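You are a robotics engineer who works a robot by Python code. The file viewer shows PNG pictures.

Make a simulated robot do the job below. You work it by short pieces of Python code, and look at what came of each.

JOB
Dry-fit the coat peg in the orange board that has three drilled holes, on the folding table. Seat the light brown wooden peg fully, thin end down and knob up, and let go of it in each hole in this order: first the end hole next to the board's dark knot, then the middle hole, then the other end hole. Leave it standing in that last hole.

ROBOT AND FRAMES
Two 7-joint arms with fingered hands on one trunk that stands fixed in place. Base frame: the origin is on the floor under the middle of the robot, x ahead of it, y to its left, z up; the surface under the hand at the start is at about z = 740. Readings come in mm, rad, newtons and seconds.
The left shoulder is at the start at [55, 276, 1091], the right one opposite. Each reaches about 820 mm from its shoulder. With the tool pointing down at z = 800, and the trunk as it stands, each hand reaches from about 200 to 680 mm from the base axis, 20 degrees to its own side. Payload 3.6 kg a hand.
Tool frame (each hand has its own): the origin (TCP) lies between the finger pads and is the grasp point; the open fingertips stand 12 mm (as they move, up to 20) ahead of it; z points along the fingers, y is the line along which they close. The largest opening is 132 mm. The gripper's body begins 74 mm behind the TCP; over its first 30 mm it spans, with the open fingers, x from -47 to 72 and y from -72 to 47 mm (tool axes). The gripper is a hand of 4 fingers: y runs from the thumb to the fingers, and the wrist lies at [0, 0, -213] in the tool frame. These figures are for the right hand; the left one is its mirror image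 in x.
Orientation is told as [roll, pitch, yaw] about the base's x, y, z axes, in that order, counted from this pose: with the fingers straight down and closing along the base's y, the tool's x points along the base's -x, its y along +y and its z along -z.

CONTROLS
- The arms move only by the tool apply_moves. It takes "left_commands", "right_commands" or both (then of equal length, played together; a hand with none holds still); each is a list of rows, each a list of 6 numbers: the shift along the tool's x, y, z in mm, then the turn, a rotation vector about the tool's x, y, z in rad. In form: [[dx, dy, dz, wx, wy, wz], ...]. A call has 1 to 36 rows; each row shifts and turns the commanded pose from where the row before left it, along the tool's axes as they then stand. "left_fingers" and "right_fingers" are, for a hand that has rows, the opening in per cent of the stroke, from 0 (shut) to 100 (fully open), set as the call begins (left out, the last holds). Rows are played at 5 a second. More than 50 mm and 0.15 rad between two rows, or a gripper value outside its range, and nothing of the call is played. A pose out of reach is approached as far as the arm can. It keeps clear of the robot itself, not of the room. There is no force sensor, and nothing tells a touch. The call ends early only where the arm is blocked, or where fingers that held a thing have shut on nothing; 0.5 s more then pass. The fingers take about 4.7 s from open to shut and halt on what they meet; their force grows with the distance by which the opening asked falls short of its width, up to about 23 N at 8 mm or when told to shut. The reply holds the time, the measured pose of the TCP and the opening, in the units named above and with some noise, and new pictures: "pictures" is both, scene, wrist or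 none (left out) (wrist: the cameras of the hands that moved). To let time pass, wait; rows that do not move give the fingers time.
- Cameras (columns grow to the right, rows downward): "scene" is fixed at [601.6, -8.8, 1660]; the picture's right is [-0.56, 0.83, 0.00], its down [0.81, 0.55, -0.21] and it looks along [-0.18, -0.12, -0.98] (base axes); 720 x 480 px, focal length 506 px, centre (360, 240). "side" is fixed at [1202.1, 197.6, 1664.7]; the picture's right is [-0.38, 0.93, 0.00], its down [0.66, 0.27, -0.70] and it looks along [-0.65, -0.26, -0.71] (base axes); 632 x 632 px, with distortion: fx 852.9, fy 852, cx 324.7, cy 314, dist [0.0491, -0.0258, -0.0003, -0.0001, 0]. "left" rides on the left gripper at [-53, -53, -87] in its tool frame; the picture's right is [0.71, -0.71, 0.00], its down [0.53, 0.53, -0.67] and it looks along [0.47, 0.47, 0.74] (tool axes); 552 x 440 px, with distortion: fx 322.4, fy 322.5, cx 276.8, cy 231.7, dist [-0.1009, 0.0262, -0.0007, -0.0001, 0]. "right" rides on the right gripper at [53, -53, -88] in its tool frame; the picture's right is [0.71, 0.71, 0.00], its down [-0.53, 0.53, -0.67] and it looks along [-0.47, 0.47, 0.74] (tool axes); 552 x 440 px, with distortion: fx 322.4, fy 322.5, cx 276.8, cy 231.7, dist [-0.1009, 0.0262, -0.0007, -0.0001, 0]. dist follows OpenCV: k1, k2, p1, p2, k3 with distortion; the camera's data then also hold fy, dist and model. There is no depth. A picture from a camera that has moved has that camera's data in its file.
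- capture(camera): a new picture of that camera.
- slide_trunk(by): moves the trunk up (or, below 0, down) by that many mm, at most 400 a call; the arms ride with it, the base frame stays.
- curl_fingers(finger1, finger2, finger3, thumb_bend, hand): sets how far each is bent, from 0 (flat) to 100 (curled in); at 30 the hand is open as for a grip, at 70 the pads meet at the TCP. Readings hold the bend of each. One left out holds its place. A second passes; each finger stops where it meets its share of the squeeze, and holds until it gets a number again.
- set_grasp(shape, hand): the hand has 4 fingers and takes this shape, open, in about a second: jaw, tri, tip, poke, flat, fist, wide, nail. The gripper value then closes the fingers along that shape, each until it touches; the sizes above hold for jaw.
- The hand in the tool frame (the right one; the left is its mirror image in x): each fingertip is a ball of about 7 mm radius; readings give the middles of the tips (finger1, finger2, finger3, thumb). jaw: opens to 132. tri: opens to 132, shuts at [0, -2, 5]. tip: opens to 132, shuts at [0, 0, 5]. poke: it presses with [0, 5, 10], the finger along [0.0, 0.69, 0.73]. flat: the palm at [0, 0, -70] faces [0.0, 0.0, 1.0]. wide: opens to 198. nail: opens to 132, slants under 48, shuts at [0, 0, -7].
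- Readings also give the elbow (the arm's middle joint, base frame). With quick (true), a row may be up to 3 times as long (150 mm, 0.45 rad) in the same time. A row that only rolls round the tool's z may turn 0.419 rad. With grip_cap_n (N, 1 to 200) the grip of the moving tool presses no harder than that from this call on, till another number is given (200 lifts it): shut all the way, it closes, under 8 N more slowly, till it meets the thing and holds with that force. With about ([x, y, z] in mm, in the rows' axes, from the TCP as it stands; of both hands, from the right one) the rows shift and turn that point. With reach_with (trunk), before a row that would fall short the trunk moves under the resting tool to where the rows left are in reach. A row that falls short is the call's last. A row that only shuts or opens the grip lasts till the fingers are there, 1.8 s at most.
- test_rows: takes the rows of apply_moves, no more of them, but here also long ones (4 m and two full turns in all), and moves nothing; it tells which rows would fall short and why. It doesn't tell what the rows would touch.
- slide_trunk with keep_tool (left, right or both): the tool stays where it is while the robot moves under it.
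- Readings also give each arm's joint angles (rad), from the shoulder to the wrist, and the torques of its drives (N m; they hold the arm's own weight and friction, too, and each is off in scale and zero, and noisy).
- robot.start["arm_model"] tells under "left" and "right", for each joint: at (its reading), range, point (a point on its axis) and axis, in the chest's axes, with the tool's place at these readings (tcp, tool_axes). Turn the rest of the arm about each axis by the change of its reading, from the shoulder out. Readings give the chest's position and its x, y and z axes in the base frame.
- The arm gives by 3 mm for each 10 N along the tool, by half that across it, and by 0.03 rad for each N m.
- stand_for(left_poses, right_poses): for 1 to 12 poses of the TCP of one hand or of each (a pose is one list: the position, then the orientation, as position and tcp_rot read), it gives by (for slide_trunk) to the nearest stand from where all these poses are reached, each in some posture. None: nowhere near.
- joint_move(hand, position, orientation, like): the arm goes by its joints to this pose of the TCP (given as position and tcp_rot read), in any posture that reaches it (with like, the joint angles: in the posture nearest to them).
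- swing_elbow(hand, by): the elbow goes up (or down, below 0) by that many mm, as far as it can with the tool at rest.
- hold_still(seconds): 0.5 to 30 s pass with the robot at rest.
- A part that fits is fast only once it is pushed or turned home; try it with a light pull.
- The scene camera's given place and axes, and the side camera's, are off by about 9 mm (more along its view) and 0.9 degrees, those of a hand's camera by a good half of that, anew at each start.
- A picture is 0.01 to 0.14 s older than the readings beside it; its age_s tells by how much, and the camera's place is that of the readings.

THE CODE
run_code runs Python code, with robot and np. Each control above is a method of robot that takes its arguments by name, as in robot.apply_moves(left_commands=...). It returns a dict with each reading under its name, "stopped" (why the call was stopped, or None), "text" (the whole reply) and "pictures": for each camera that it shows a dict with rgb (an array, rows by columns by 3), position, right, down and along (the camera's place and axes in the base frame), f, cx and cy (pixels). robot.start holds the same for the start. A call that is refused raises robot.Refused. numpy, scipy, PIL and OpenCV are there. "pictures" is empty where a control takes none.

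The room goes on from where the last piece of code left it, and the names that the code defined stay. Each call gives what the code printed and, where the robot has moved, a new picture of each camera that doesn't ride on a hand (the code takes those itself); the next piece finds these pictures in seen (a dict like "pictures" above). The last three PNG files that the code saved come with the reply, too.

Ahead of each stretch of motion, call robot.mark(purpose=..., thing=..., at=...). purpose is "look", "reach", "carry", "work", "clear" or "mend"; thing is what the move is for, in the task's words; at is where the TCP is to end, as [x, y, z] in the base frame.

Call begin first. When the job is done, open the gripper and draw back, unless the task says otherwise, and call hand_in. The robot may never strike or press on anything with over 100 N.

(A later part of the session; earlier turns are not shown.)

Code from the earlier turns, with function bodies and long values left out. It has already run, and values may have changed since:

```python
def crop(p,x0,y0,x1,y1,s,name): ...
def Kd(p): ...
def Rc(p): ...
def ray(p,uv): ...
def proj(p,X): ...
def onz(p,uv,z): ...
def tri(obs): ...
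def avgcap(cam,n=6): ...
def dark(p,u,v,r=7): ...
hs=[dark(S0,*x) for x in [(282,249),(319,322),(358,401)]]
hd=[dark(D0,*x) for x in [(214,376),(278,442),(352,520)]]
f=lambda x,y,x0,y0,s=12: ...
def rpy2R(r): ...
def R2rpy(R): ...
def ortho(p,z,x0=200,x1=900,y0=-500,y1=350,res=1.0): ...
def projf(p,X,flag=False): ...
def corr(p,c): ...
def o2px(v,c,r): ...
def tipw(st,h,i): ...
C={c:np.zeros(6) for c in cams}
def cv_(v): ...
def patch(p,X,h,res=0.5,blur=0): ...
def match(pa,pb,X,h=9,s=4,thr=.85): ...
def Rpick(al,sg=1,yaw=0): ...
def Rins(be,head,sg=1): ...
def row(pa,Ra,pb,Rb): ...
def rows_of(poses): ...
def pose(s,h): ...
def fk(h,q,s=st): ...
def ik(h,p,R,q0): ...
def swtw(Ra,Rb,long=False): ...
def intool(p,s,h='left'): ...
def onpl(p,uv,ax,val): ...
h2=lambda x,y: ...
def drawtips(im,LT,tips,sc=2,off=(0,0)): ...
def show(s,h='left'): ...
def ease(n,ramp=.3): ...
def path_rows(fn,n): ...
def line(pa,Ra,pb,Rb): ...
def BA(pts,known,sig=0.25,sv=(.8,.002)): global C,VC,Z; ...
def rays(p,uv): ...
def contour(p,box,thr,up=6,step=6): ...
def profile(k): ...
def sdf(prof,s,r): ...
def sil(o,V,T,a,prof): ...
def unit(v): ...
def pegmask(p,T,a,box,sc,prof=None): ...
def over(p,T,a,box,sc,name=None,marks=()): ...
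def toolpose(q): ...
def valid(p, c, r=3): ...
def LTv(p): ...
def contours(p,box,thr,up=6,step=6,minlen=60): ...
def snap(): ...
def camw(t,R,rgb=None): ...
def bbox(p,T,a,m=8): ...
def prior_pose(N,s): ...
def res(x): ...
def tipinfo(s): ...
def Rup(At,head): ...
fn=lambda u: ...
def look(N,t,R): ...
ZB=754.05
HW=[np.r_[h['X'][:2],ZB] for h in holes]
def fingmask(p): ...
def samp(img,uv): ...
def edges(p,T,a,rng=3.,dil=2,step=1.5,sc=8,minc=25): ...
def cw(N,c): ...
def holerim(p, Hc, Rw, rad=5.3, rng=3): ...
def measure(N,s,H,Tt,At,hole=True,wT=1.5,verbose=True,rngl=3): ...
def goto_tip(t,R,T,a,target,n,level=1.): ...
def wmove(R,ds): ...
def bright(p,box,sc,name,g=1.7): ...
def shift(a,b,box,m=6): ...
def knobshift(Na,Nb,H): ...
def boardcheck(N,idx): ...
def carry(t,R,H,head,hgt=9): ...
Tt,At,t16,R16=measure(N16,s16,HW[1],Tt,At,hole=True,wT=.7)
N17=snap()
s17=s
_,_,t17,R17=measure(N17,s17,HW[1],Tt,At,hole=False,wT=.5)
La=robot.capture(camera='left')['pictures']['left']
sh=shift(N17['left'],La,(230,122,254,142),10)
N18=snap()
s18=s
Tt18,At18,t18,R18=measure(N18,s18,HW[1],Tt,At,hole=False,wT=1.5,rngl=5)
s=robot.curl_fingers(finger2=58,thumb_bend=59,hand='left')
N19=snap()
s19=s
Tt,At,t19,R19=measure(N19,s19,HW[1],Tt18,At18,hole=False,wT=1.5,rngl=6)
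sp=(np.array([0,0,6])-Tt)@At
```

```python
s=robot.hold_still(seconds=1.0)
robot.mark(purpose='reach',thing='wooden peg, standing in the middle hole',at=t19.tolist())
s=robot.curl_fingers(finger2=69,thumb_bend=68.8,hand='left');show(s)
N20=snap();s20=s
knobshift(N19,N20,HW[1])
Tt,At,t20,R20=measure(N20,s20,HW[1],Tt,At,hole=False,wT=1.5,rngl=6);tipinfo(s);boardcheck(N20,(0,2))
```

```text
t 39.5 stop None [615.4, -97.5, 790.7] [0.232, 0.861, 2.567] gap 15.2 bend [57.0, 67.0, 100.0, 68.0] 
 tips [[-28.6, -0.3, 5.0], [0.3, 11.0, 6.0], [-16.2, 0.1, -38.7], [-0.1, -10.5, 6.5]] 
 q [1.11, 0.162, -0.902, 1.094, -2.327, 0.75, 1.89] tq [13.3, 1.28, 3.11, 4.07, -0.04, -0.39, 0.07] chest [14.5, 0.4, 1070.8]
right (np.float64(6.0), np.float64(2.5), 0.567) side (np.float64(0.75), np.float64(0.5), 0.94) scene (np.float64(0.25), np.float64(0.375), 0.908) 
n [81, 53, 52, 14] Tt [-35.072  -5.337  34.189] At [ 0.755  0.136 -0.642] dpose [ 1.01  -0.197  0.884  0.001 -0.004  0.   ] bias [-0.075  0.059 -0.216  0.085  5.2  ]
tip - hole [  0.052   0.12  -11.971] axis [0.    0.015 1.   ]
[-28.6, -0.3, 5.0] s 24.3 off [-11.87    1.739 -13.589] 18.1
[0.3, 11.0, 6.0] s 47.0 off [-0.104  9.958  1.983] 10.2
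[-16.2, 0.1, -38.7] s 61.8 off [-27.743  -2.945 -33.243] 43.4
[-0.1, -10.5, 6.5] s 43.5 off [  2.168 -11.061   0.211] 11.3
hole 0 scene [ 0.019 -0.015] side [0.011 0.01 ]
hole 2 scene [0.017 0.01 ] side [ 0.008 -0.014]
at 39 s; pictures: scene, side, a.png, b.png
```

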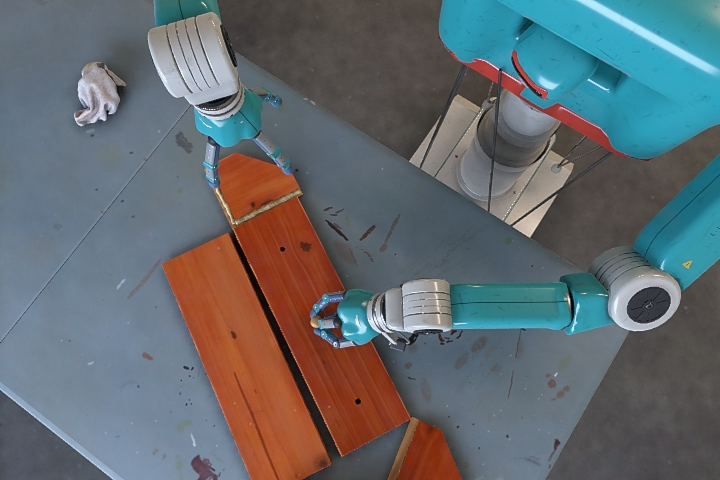

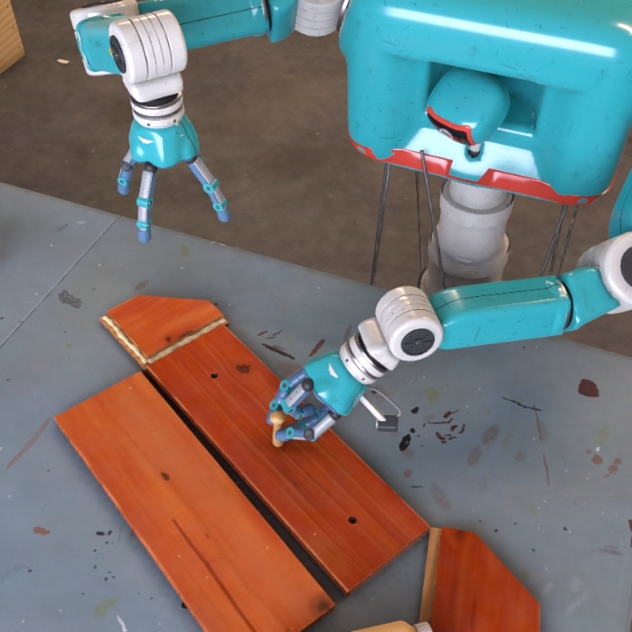

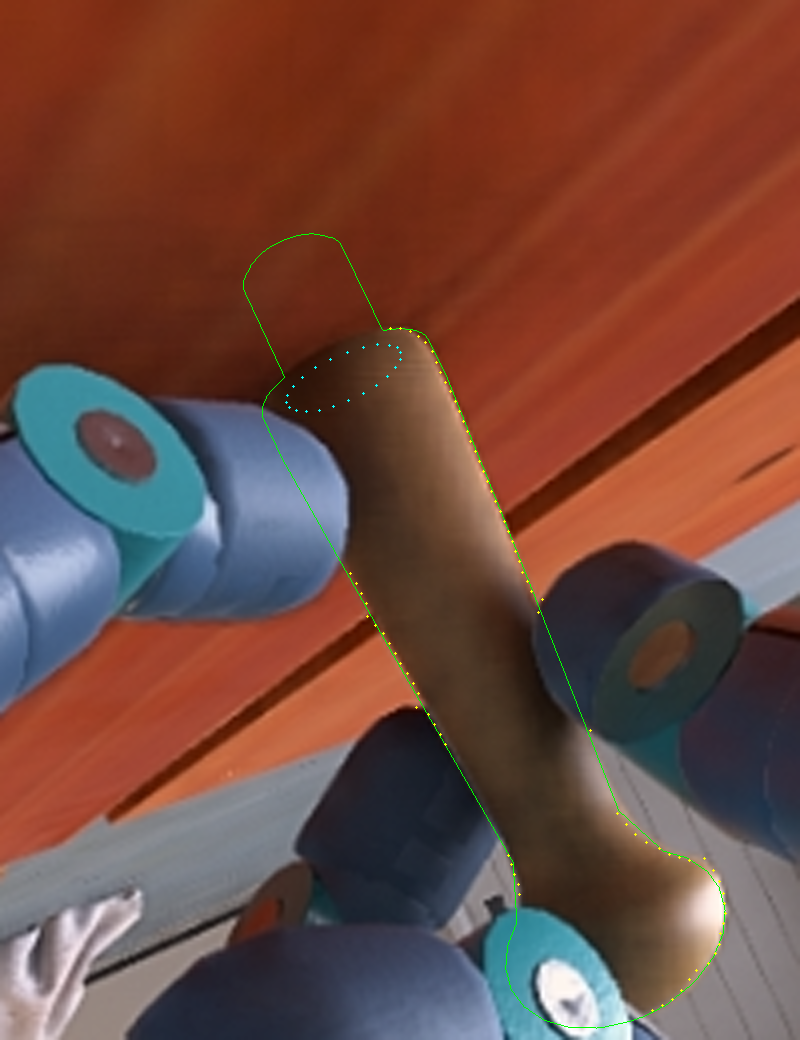

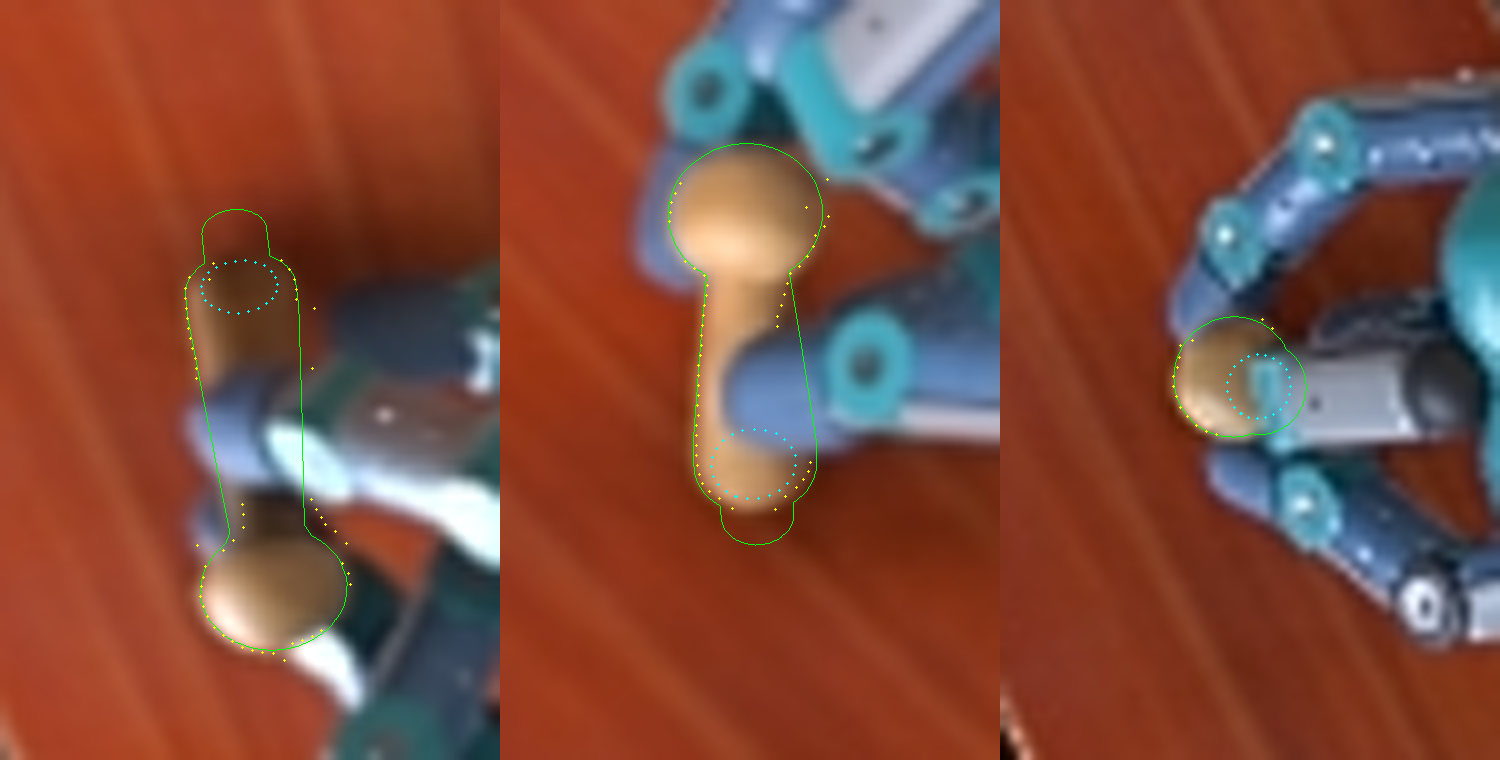

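```python
s=robot.curl_fingers(finger2=69.1,thumb_bend=69.3,hand='left');show(s)
N21=snap();s21=s
Tt,At,t21,R21=measure(N21,s21,HW[1],Tt,At,hole=False,wT=1.5,rngl=6);tipinfo(s);boardcheck(N21,(0,2))
```

```text
t 40.4 stop None [615.8, -97.0, 790.5] [0.231, 0.861, 2.567] gap 13.5 bend [57.0, 65.0, 100.0, 70.0] 
 tips [[-28.6, -0.3, 5.0], [0.2, 13.0, 7.1], [-16.2, 0.1, -38.7], [0.3, -6.1, 5.9]] 
 q [1.11, 0.162, -0.902, 1.094, -2.328, 0.75, 1.89] tq [13.32, 0.91, 2.63, 4.21, 0.12, -0.43, 0.06] chest [14.6, 0.4, 1070.8]
n [71, 51, 44, 17] Tt [-34.81   -5.104  34.009] At [ 0.736  0.205 -0.645] dpose [ 0.404 -0.665  1.309  0.001 -0.002  0.   ] bias [-0.068  0.196 -0.357  0.197  5.2  ]
tip - hole [ -0.289  -0.031 -11.401] axis [-0.057 -0.027  0.998]
[-28.6, -0.3, 5.0] s 24.3 off [-11.656  -0.17  -13.371] 17.7
[0.2, 13.0, 7.1] s 46.8 off [0.512 8.499 3.288] 9.1
[-16.2, 0.1, -38.7] s 61.6 off [-26.789  -7.436 -32.971] 43.1
[0.3, -6.1, 5.9] s 43.8 off [ 2.872 -9.972  0.109] 10.4
hole 0 scene [0.005 0.006] side [-0.    -0.025]
hole 2 scene [0.004 0.003] side [ 0.012 -0.029]
at 40 s; pictures: scene, side, a.png, b.png
```

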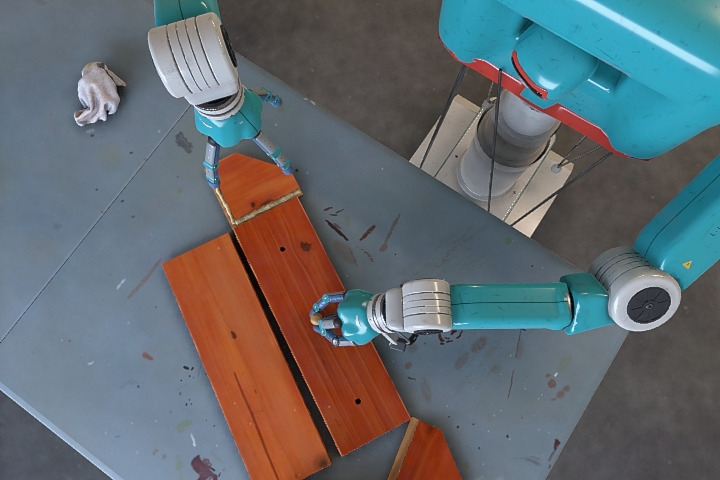

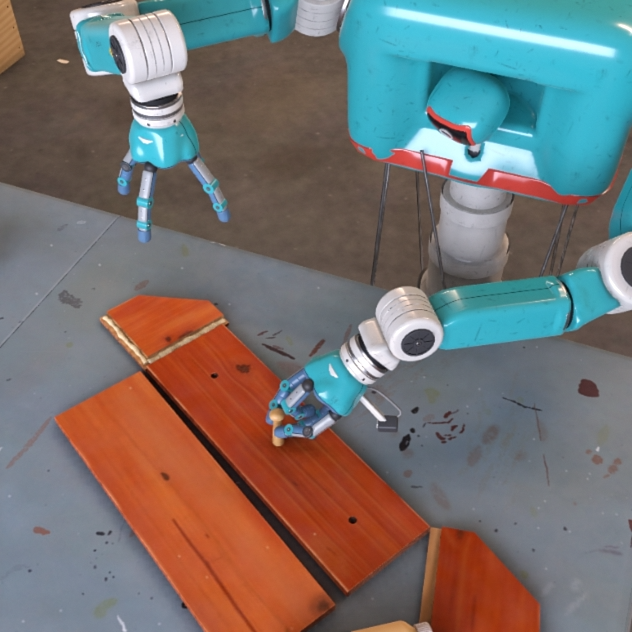

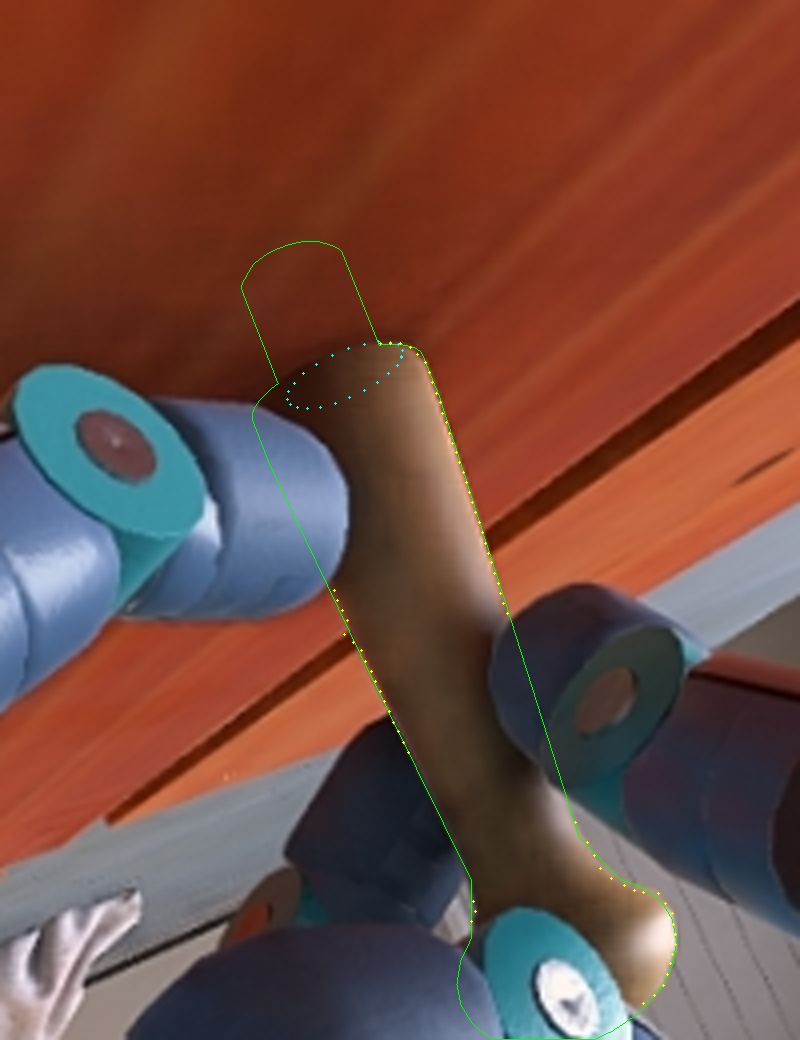

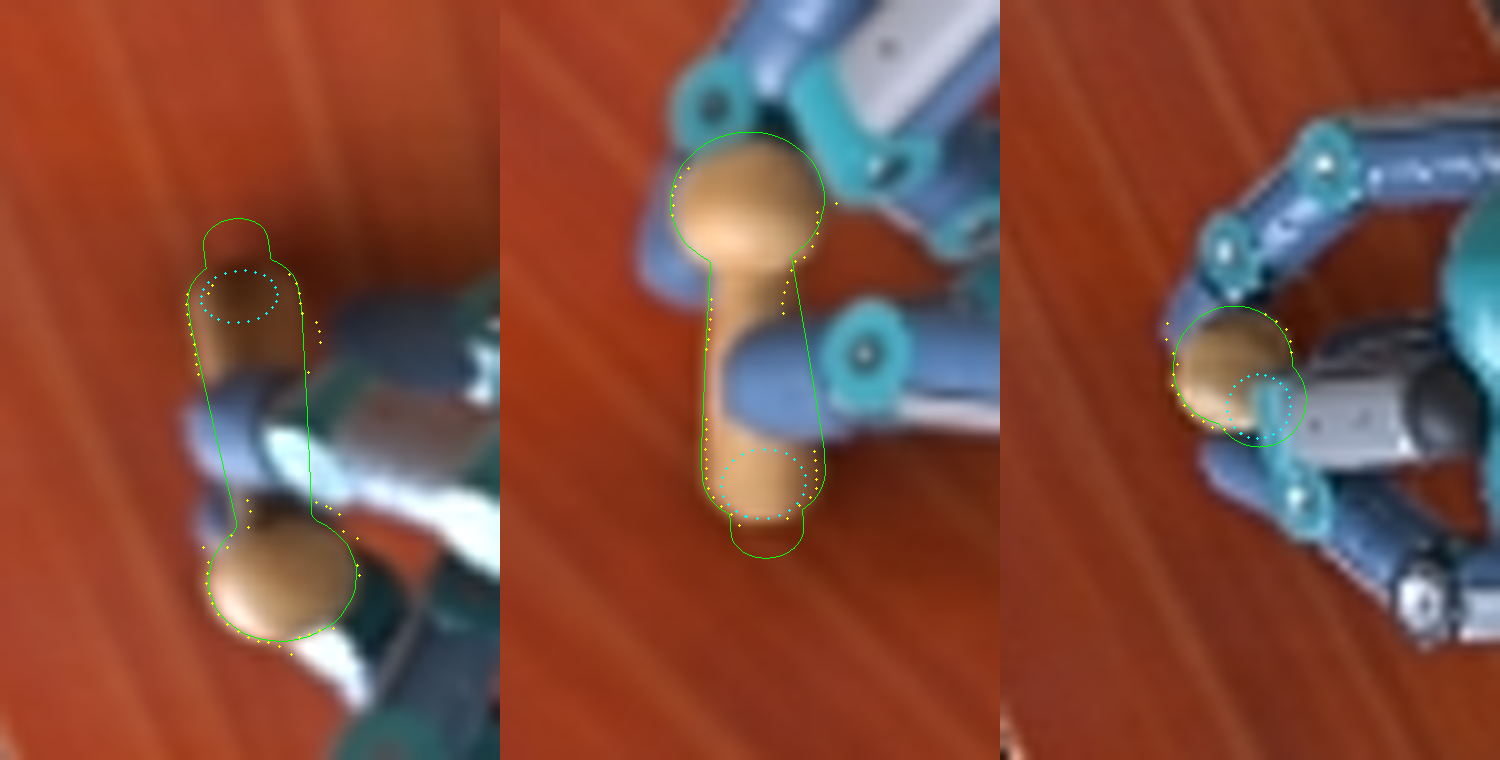

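```python
robot.mark(purpose='carry',thing='wooden peg, to the other end hole',at=(t21+HW[2]-HW[1]).tolist())
s=wmove(R21,[(1.7,.8,.6),(.4,.2,2),(0,0,3),(0,0,3),(0,0,4),(0,0,5),(0,0,5)])
N22=snap();s22=s
boardcheck(N22,(0,2))
Tt,At,t22,R22=measure(N22,s22,HW[1],Tt,At,hole=True,wT=3,rngl=10);tipinfo(s)
```

```text
t 42.1 stop None [616.7, -96.7, 812.3] [0.232, 0.861, 2.567] gap 13.4 bend [57.0, 65.0, 100.0, 70.0] 
 tips [[-28.6, -0.3, 5.0], [0.3, 14.3, 6.8], [-16.2, 0.1, -38.7], [-0.3, -5.2, 4.5]] 
 q [1.133, 0.182, -0.885, 1.134, -2.318, 0.796, 1.904] tq [14.12, 1.95, 2.78, 3.72, -0.14, -0.38, 0.04] chest [14.5, 0.3, 1070.8]
hole 0 scene [ 0.045 -0.211] side [-0.045 -0.14 ]
hole 2 scene [ 0.043 -0.153] side [ 0.053 -0.177]
n [93, 68, 55, 15] Tt [-35.65   -3.287  33.705] At [ 0.743  0.168 -0.648] dpose [ 0.928 -0.125  0.304 -0.     0.001  0.   ] bias [-0.1   -0.012 -0.329 -0.027  4.866]
tip - hole [-0.566  0.254  9.35 ] axis [-0.026  0.     1.   ]
[-28.6, -0.3, 5.0] s 24.3 off [-11.03   -1.113 -12.939] 17.0
[0.3, 14.3, 6.8] s 47.1 off [0.958 9.653 3.609] 10.3
[-16.2, 0.1, -38.7] s 61.9 off [-26.557  -7.045 -32.286] 42.4
[-0.3, -5.2, 4.5] s 44.9 off [ 2.023 -9.47  -0.143] 9.7
at 42 s; pictures: scene, side, a.png, b.png
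```

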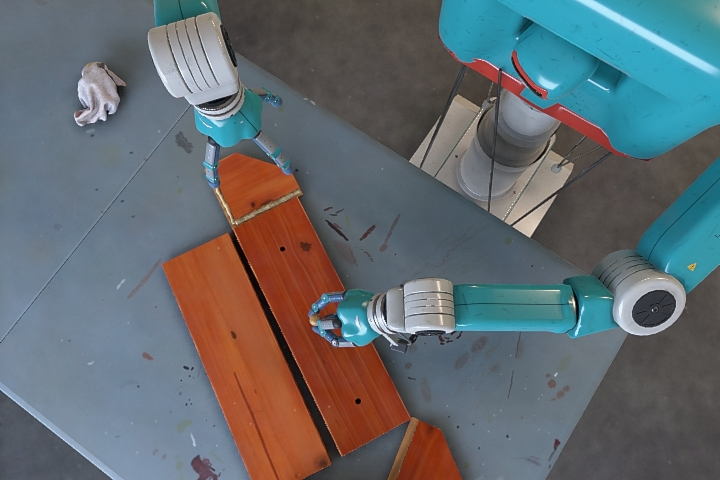

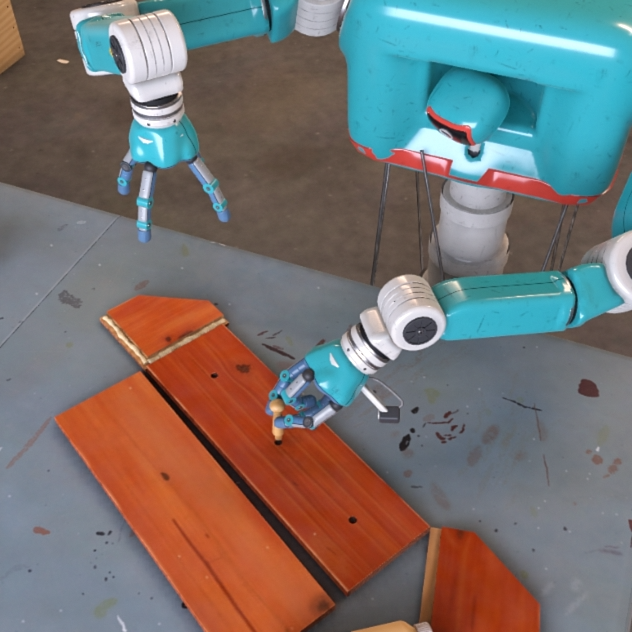

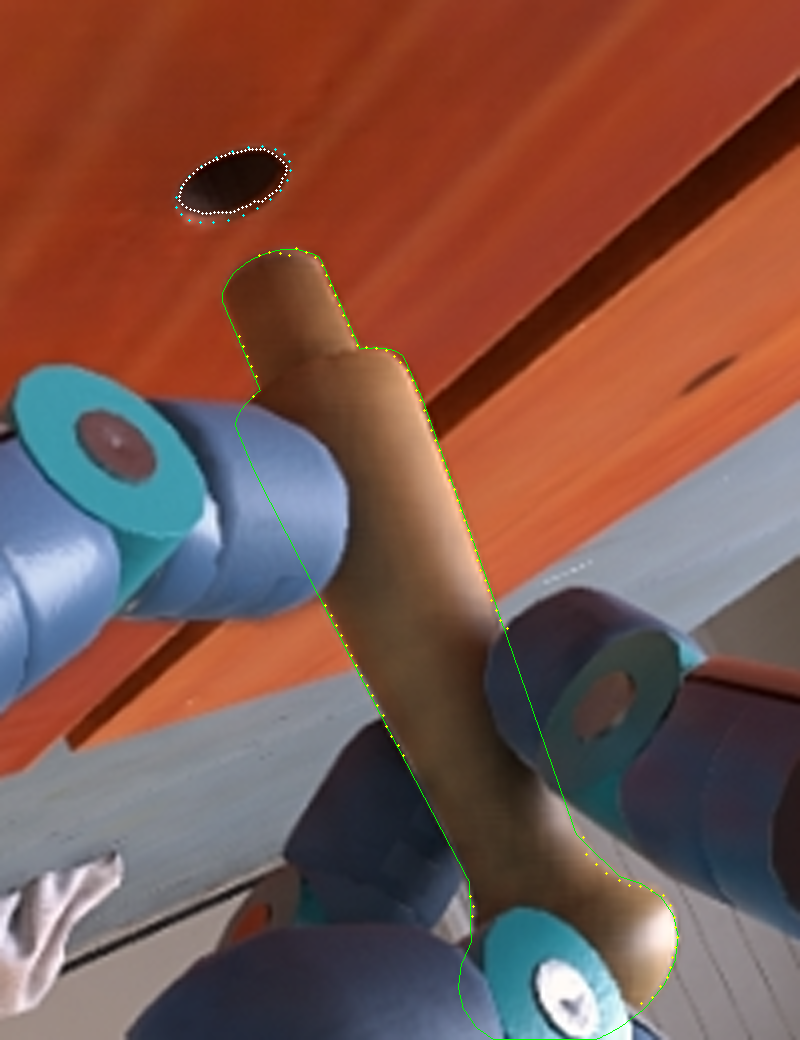

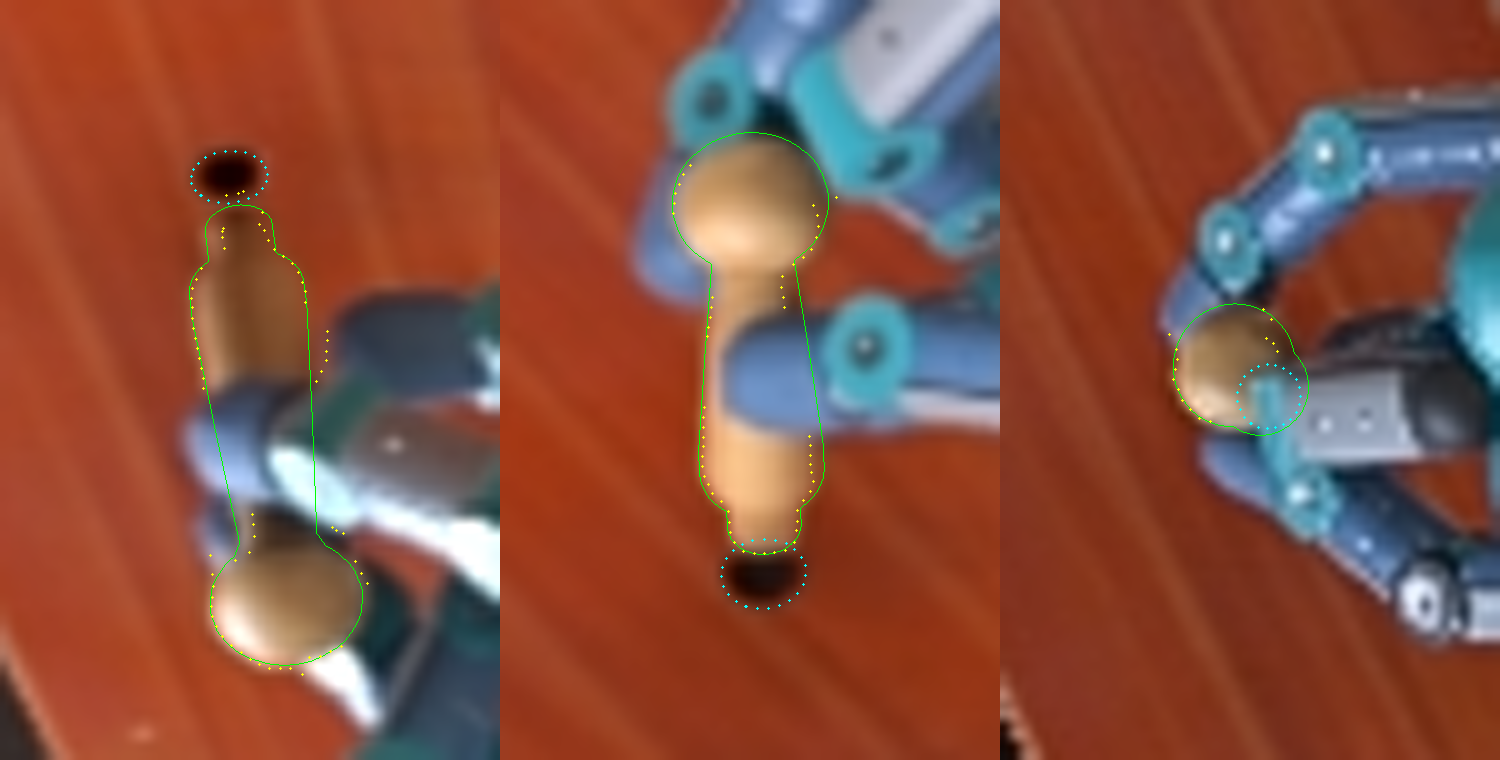

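```python
d=[onz(corr(N22[c],C[c]),dark(N22[c],*np.round(h[2]).astype(int)),ZB)-onz(corr(N22[c],C[c]),h[2],ZB) for c,h in(('scene',hs),('side',hd))];print(d)
HW[2]=HW[2]+np.mean(d,0)
s=carry(t22,R22,HW[2],-42,8)
N23=snap();s23=s
Tt,At,t23,R23=measure(N23,s23,HW[2],Tt,At,hole=True,wT=.7)
```

```text
[array([-0.245, -0.079,  0.   ]), array([-0.249, -0.025,  0.   ])]
rows 9 max mm 21.1 max rad 0.023
every row is in reach
t 44.4 stop None [688.5, 35.2, 812.4] [0.26, 0.839, 2.751] gap 13.4 bend [57.0, 65.0, 100.0, 70.0] 
 tips [[-28.6, -0.3, 5.0], [0.3, 14.3, 6.8], [-16.2, 0.1, -38.7], [-0.3, -5.2, 4.5]] 
 q [1.103, 0.363, -0.784, 1.063, -2.175, 0.784, 1.772] tq [14.97, 2.67, 3.33, 3.71, 0.06, -0.51, -0.01] chest [14.6, 0.3, 1070.8]
n [95, 63, 58, 20] Tt [-35.491  -2.965  34.166] At [ 0.738  0.16  -0.655] dpose [ 0.93  -0.176  0.123 -0.002  0.002 -0.   ] bias [-0.066 -0.041 -0.343  0.068  4.86 ]
tip - hole [0.463 0.483 9.155] axis [-0.001  0.017  1.   ]
at 44 s; pictures: scene, side, a.png, b.png
```

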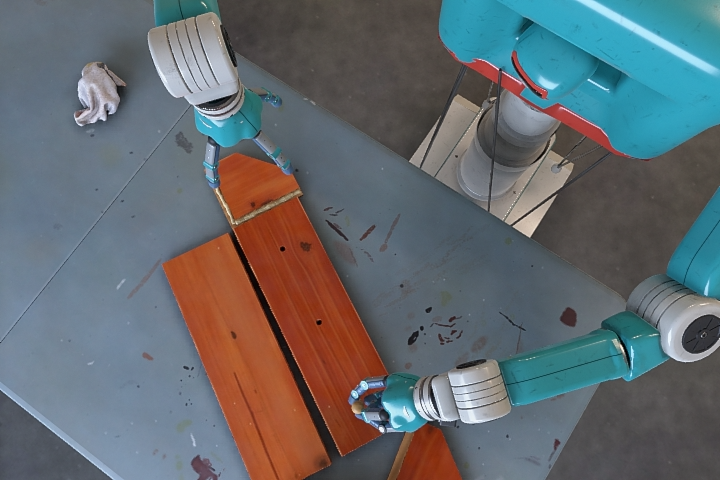

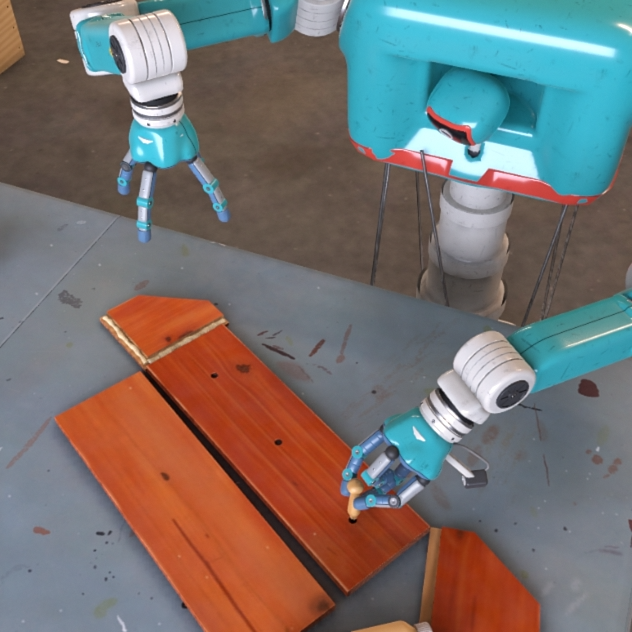

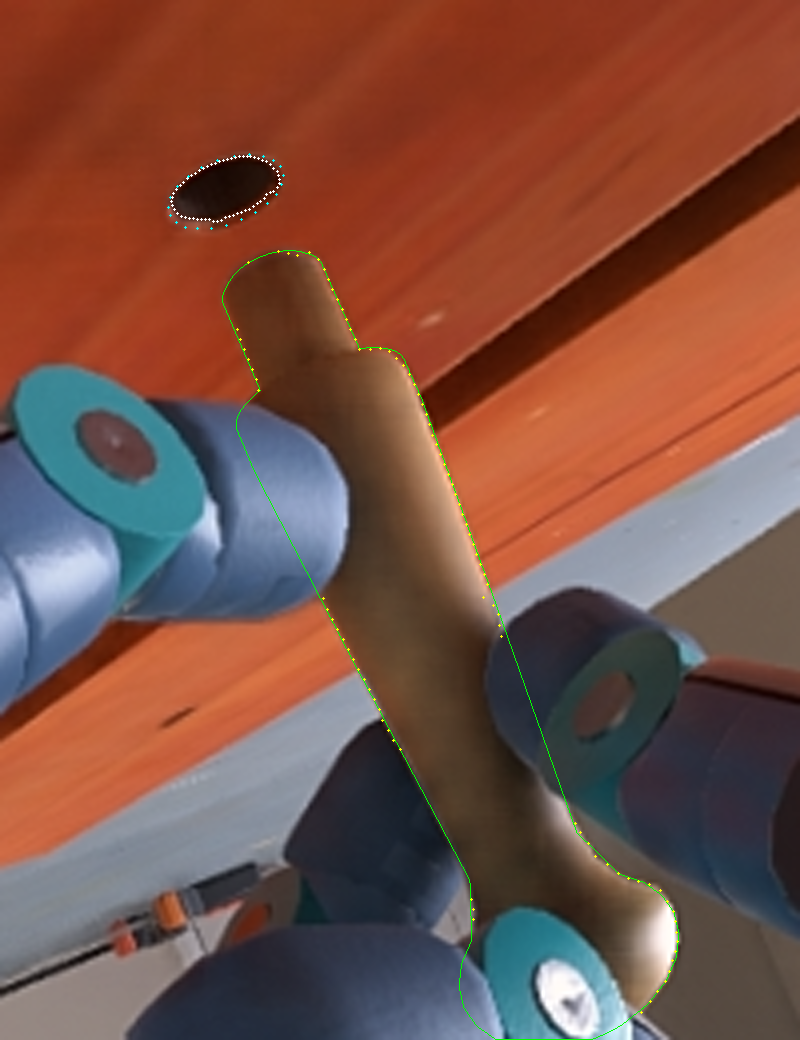

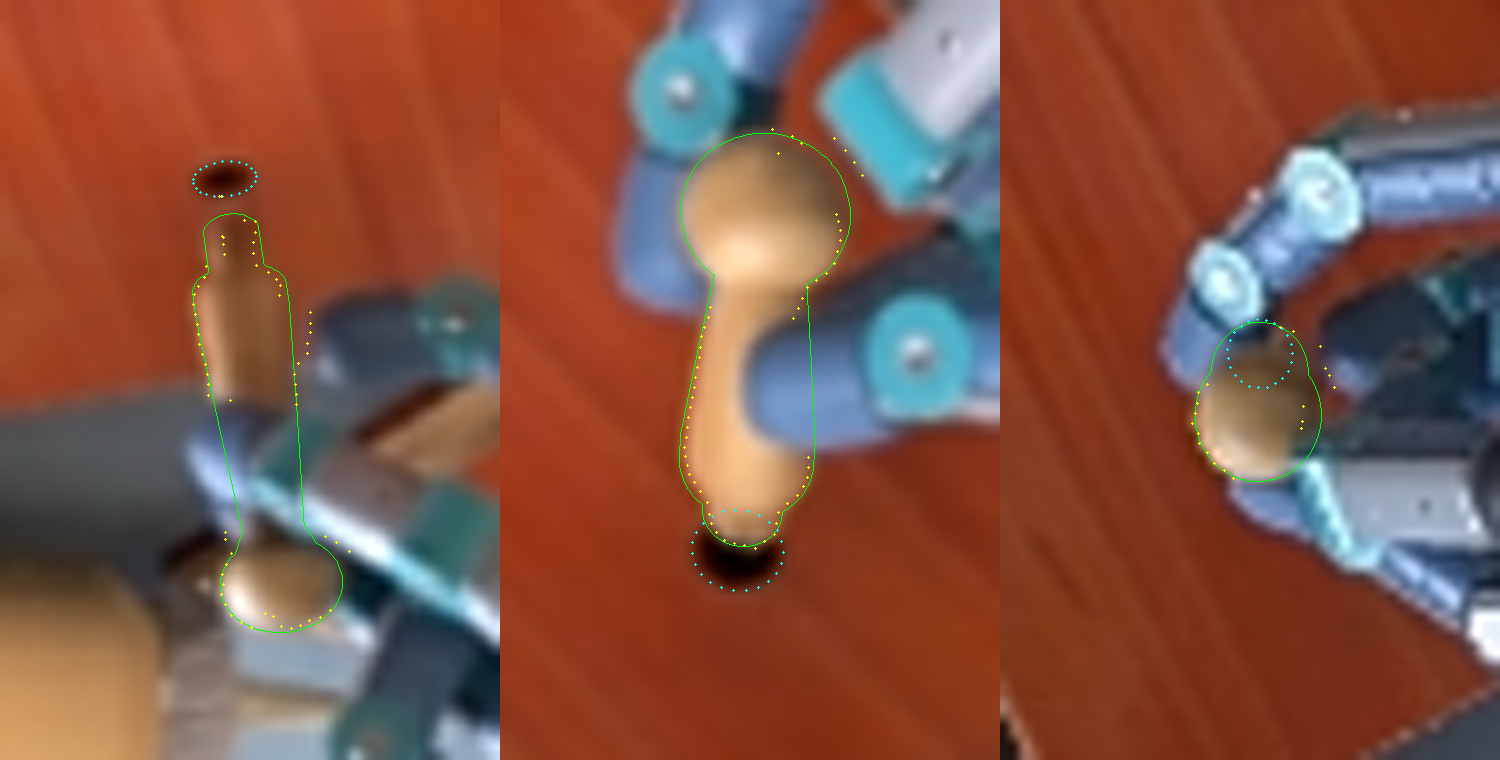

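```python
s=goto_tip(t23,R23,Tt,At,HW[2]+[0,.1,1.8],3,.6)
N24=snap();s24=s
_,_,t24,R24=measure(N24,s24,HW[2],Tt,At,hole=False,wT=.5)
bright(N24['left'],(175,80,255,160),11,'c.png',1.4)
```

```text
rows 3 max mm 3.1 max rad 0.004
t 45.2 stop None [687.4, 32.8, 804.4] [0.239, 0.837, 2.74] gap 13.4 bend [57.0, 65.0, 100.0, 70.0] 
 tips [[-28.6, -0.3, 5.0], [0.3, 14.3, 6.8], [-16.2, 0.1, -38.7], [-0.3, -5.2, 4.5]] 
 q [1.101, 0.353, -0.792, 1.051, -2.189, 0.775, 1.773] tq [14.35, 2.78, 2.73, 4.08, -0.05, -0.43, 0.05] chest [14.6, 0.4, 1070.8]
n [92, 62, 57, 22] Tt [-35.604  -3.033  34.053] At [ 0.739  0.159 -0.655] dpose [ 1.046  0.026  1.101 -0.002  0.003  0.   ] bias [-0.076  0.065 -0.357  0.101  5.2  ]
tip - hole [ 0.244 -0.29   1.739] axis [-0.002  0.005  1.   ]
at 45 s; pictures: scene, side, a.png, b.png, c.png
```

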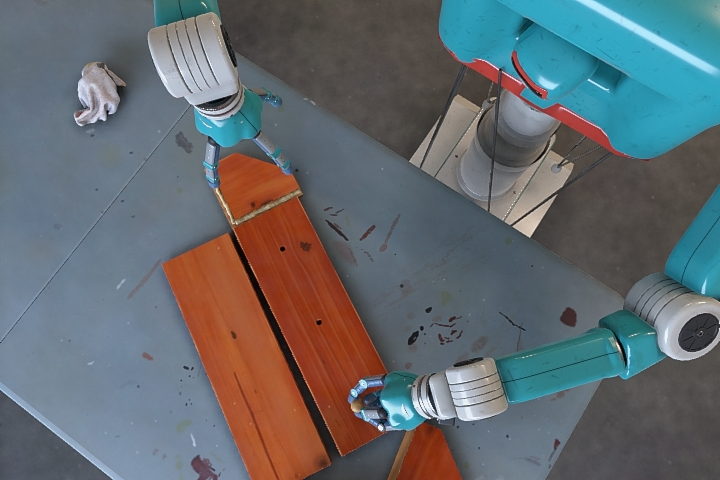

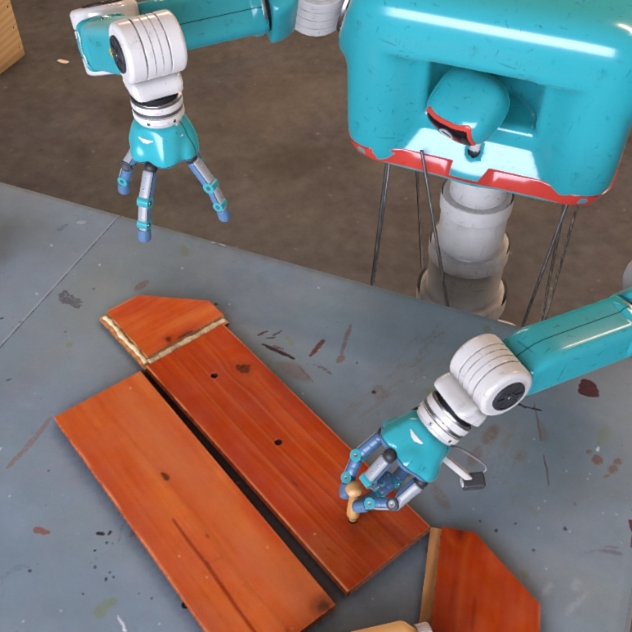

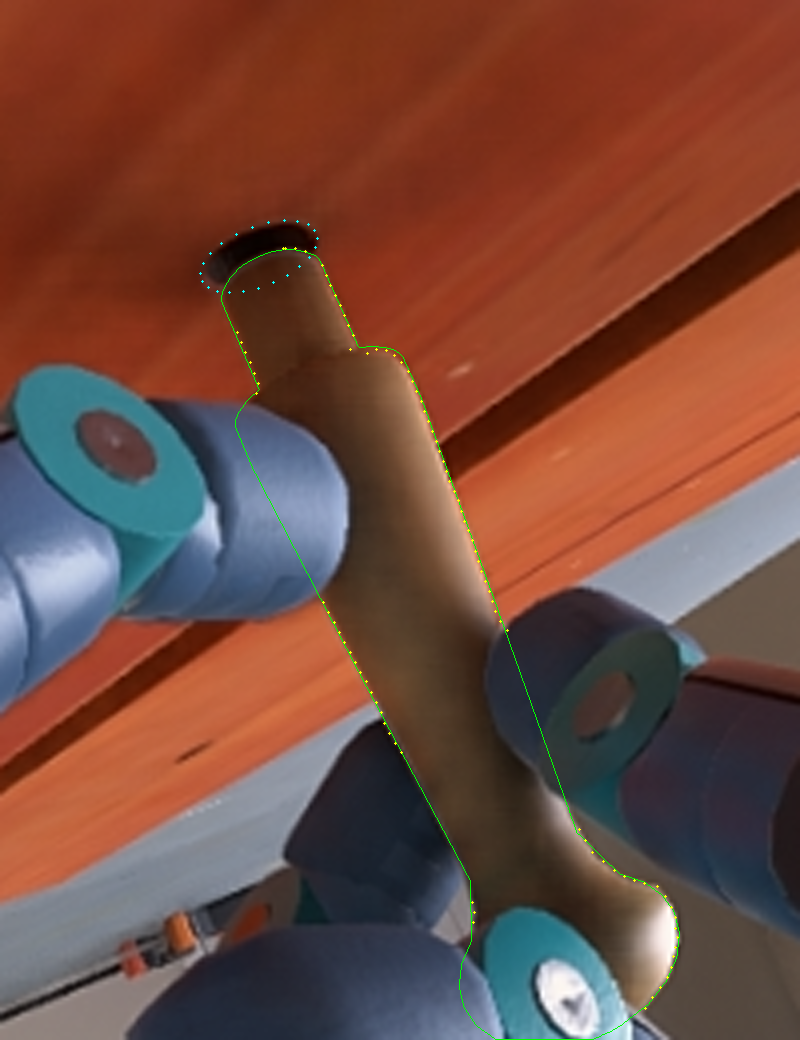

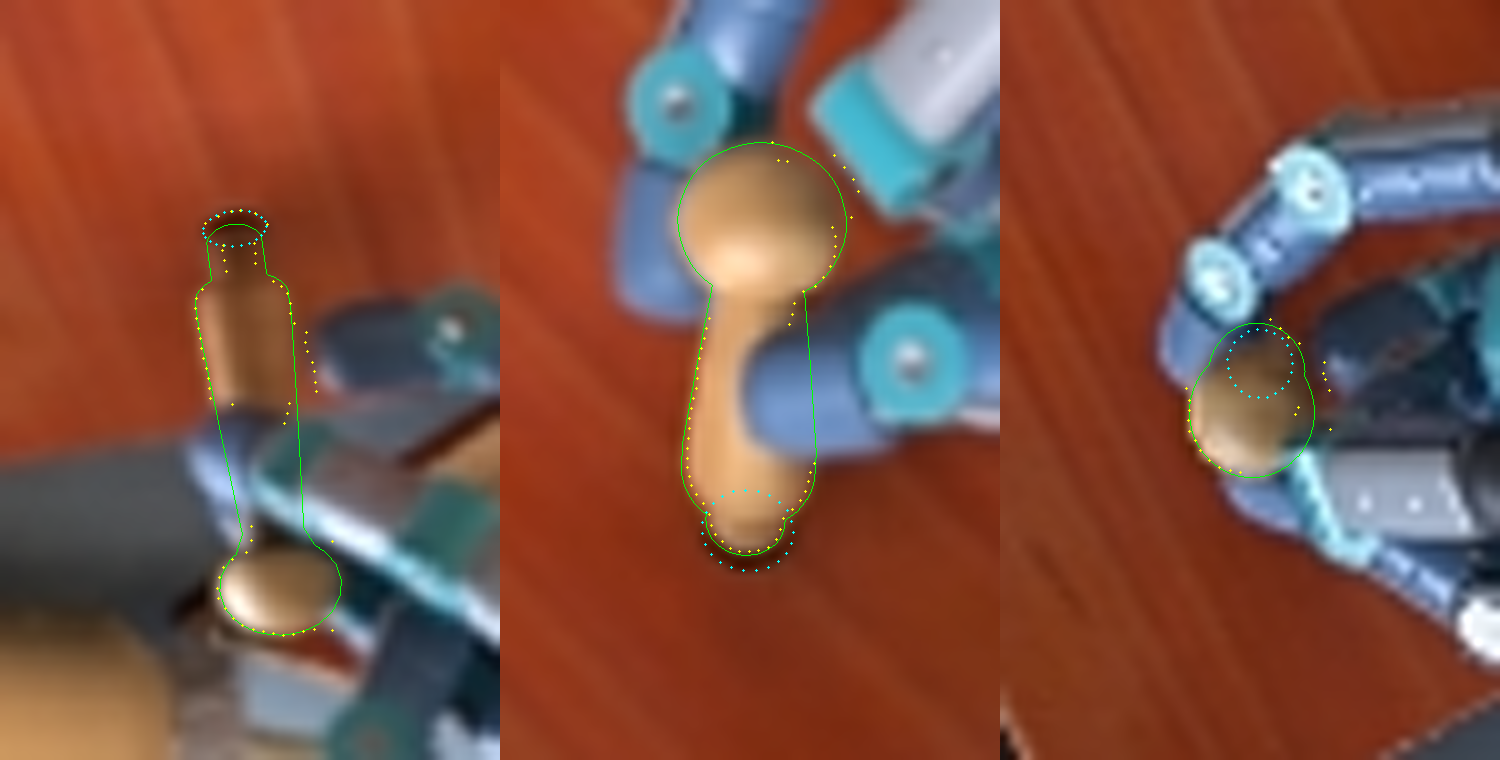

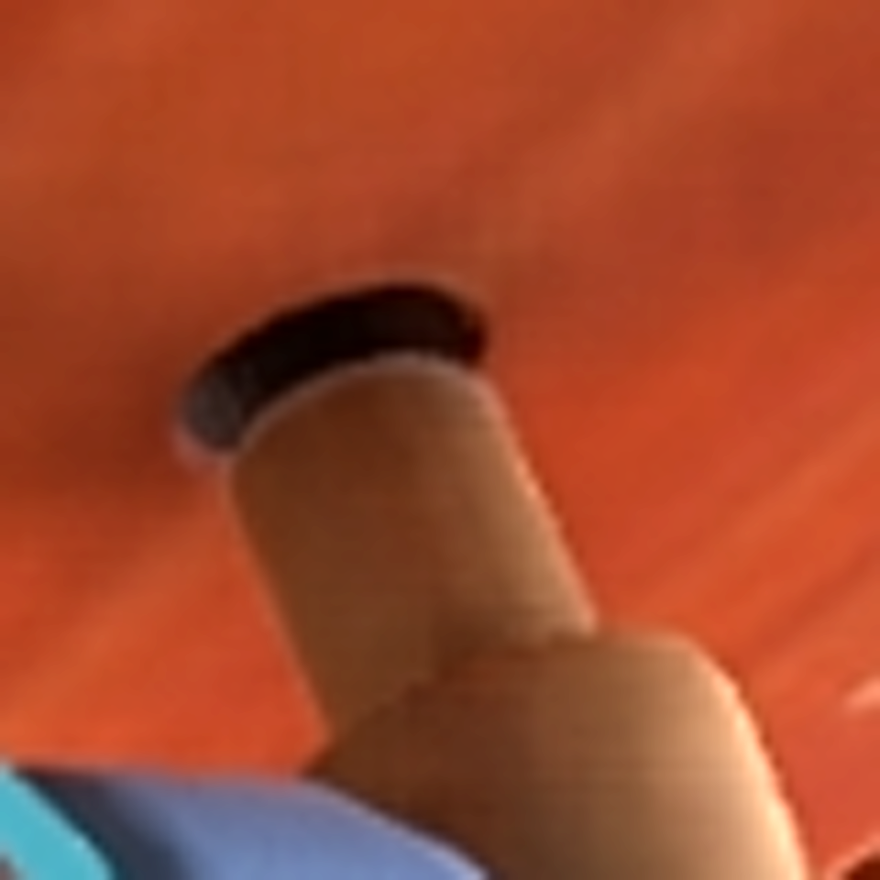

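```python
robot.mark(purpose='work',thing='seat the wooden peg in the other end hole',at=(t24-[0,0,15]).tolist())
s=wmove(R24,[(-.25,.25,-1.4),(0,0,-1.6),(0,0,-2.2)])
La=robot.capture(camera='left')['pictures']['left'];sh=shift(N24['left'],La,(228,131,252,151),10);print(sh)
if np.hypot(*sh[:2])<2.5:
    s=wmove(R24,[(0,0,-3),(0,0,-3),(0,0,-2.3),(0,0,-1.6),(0,0,-1)])
N25=snap();s25=s
print(shift(N24['left'],N25['left'],(230,131,252,151),10))
Tt25,At25,t25,R25=measure(N25,s25,HW[2],Tt,At,hole=False,wT=1.5,rngl=5)
bright(N25['left'],(175,90,275,170),10,'c.png',1.6);boardcheck(N25,(0,1))
```

```text
t 46.1 stop None [685.6, 32.5, 798.9] [0.241, 0.837, 2.738] gap 13.4 bend [57.0, 65.0, 100.0, 70.0] 
 tips [[-28.6, -0.3, 5.0], [0.3, 14.3, 6.8], [-16.2, 0.1, -38.7], [-0.3, -5.2, 4.5]] 
 q [1.093, 0.347, -0.796, 1.045, -2.192, 0.766, 1.77] tq [14.28, 2.49, 2.96, 4.34, -0.1, -0.41, 0.07] chest [14.6, 0.4, 1070.8]
(np.float64(1.25), np.float64(-0.375), 0.976)
t 47.5 stop None [686.9, 33.4, 791.2] [0.24, 0.84, 2.739] gap 13.4 bend [57.0, 65.0, 100.0, 70.0] 
 tips [[-28.6, -0.3, 5.0], [0.3, 14.3, 6.8], [-16.2, 0.1, -38.7], [-0.3, -5.2, 4.5]] 
 q [1.084, 0.339, -0.798, 1.025, -2.189, 0.744, 1.751] tq [12.32, 2.74, 2.33, 3.45, 0.03, 0.01, 0.05] chest [14.4, 0.4, 1070.9]
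(np.float64(1.0), np.float64(1.5), 0.903)
n [70, 45, 50, 16] Tt [-34.823  -2.697  34.213] At [ 0.732  0.161 -0.663] dpose [ 1.024  0.331  0.188 -0.002  0.003 -0.   ] bias [-0.038  0.173 -0.338  0.115  5.2  ]
tip - hole [ -0.289  -0.879 -12.01 ] axis [-0.013  0.011  1.   ]
hole 0 scene [ 0.05 -0.21] side [-0.04  -0.143]
hole 1 scene [-0.036 -0.103] side [ 0.056 -0.203]
at 47 s; pictures: scene, side, a.png, b.png, c.png
```

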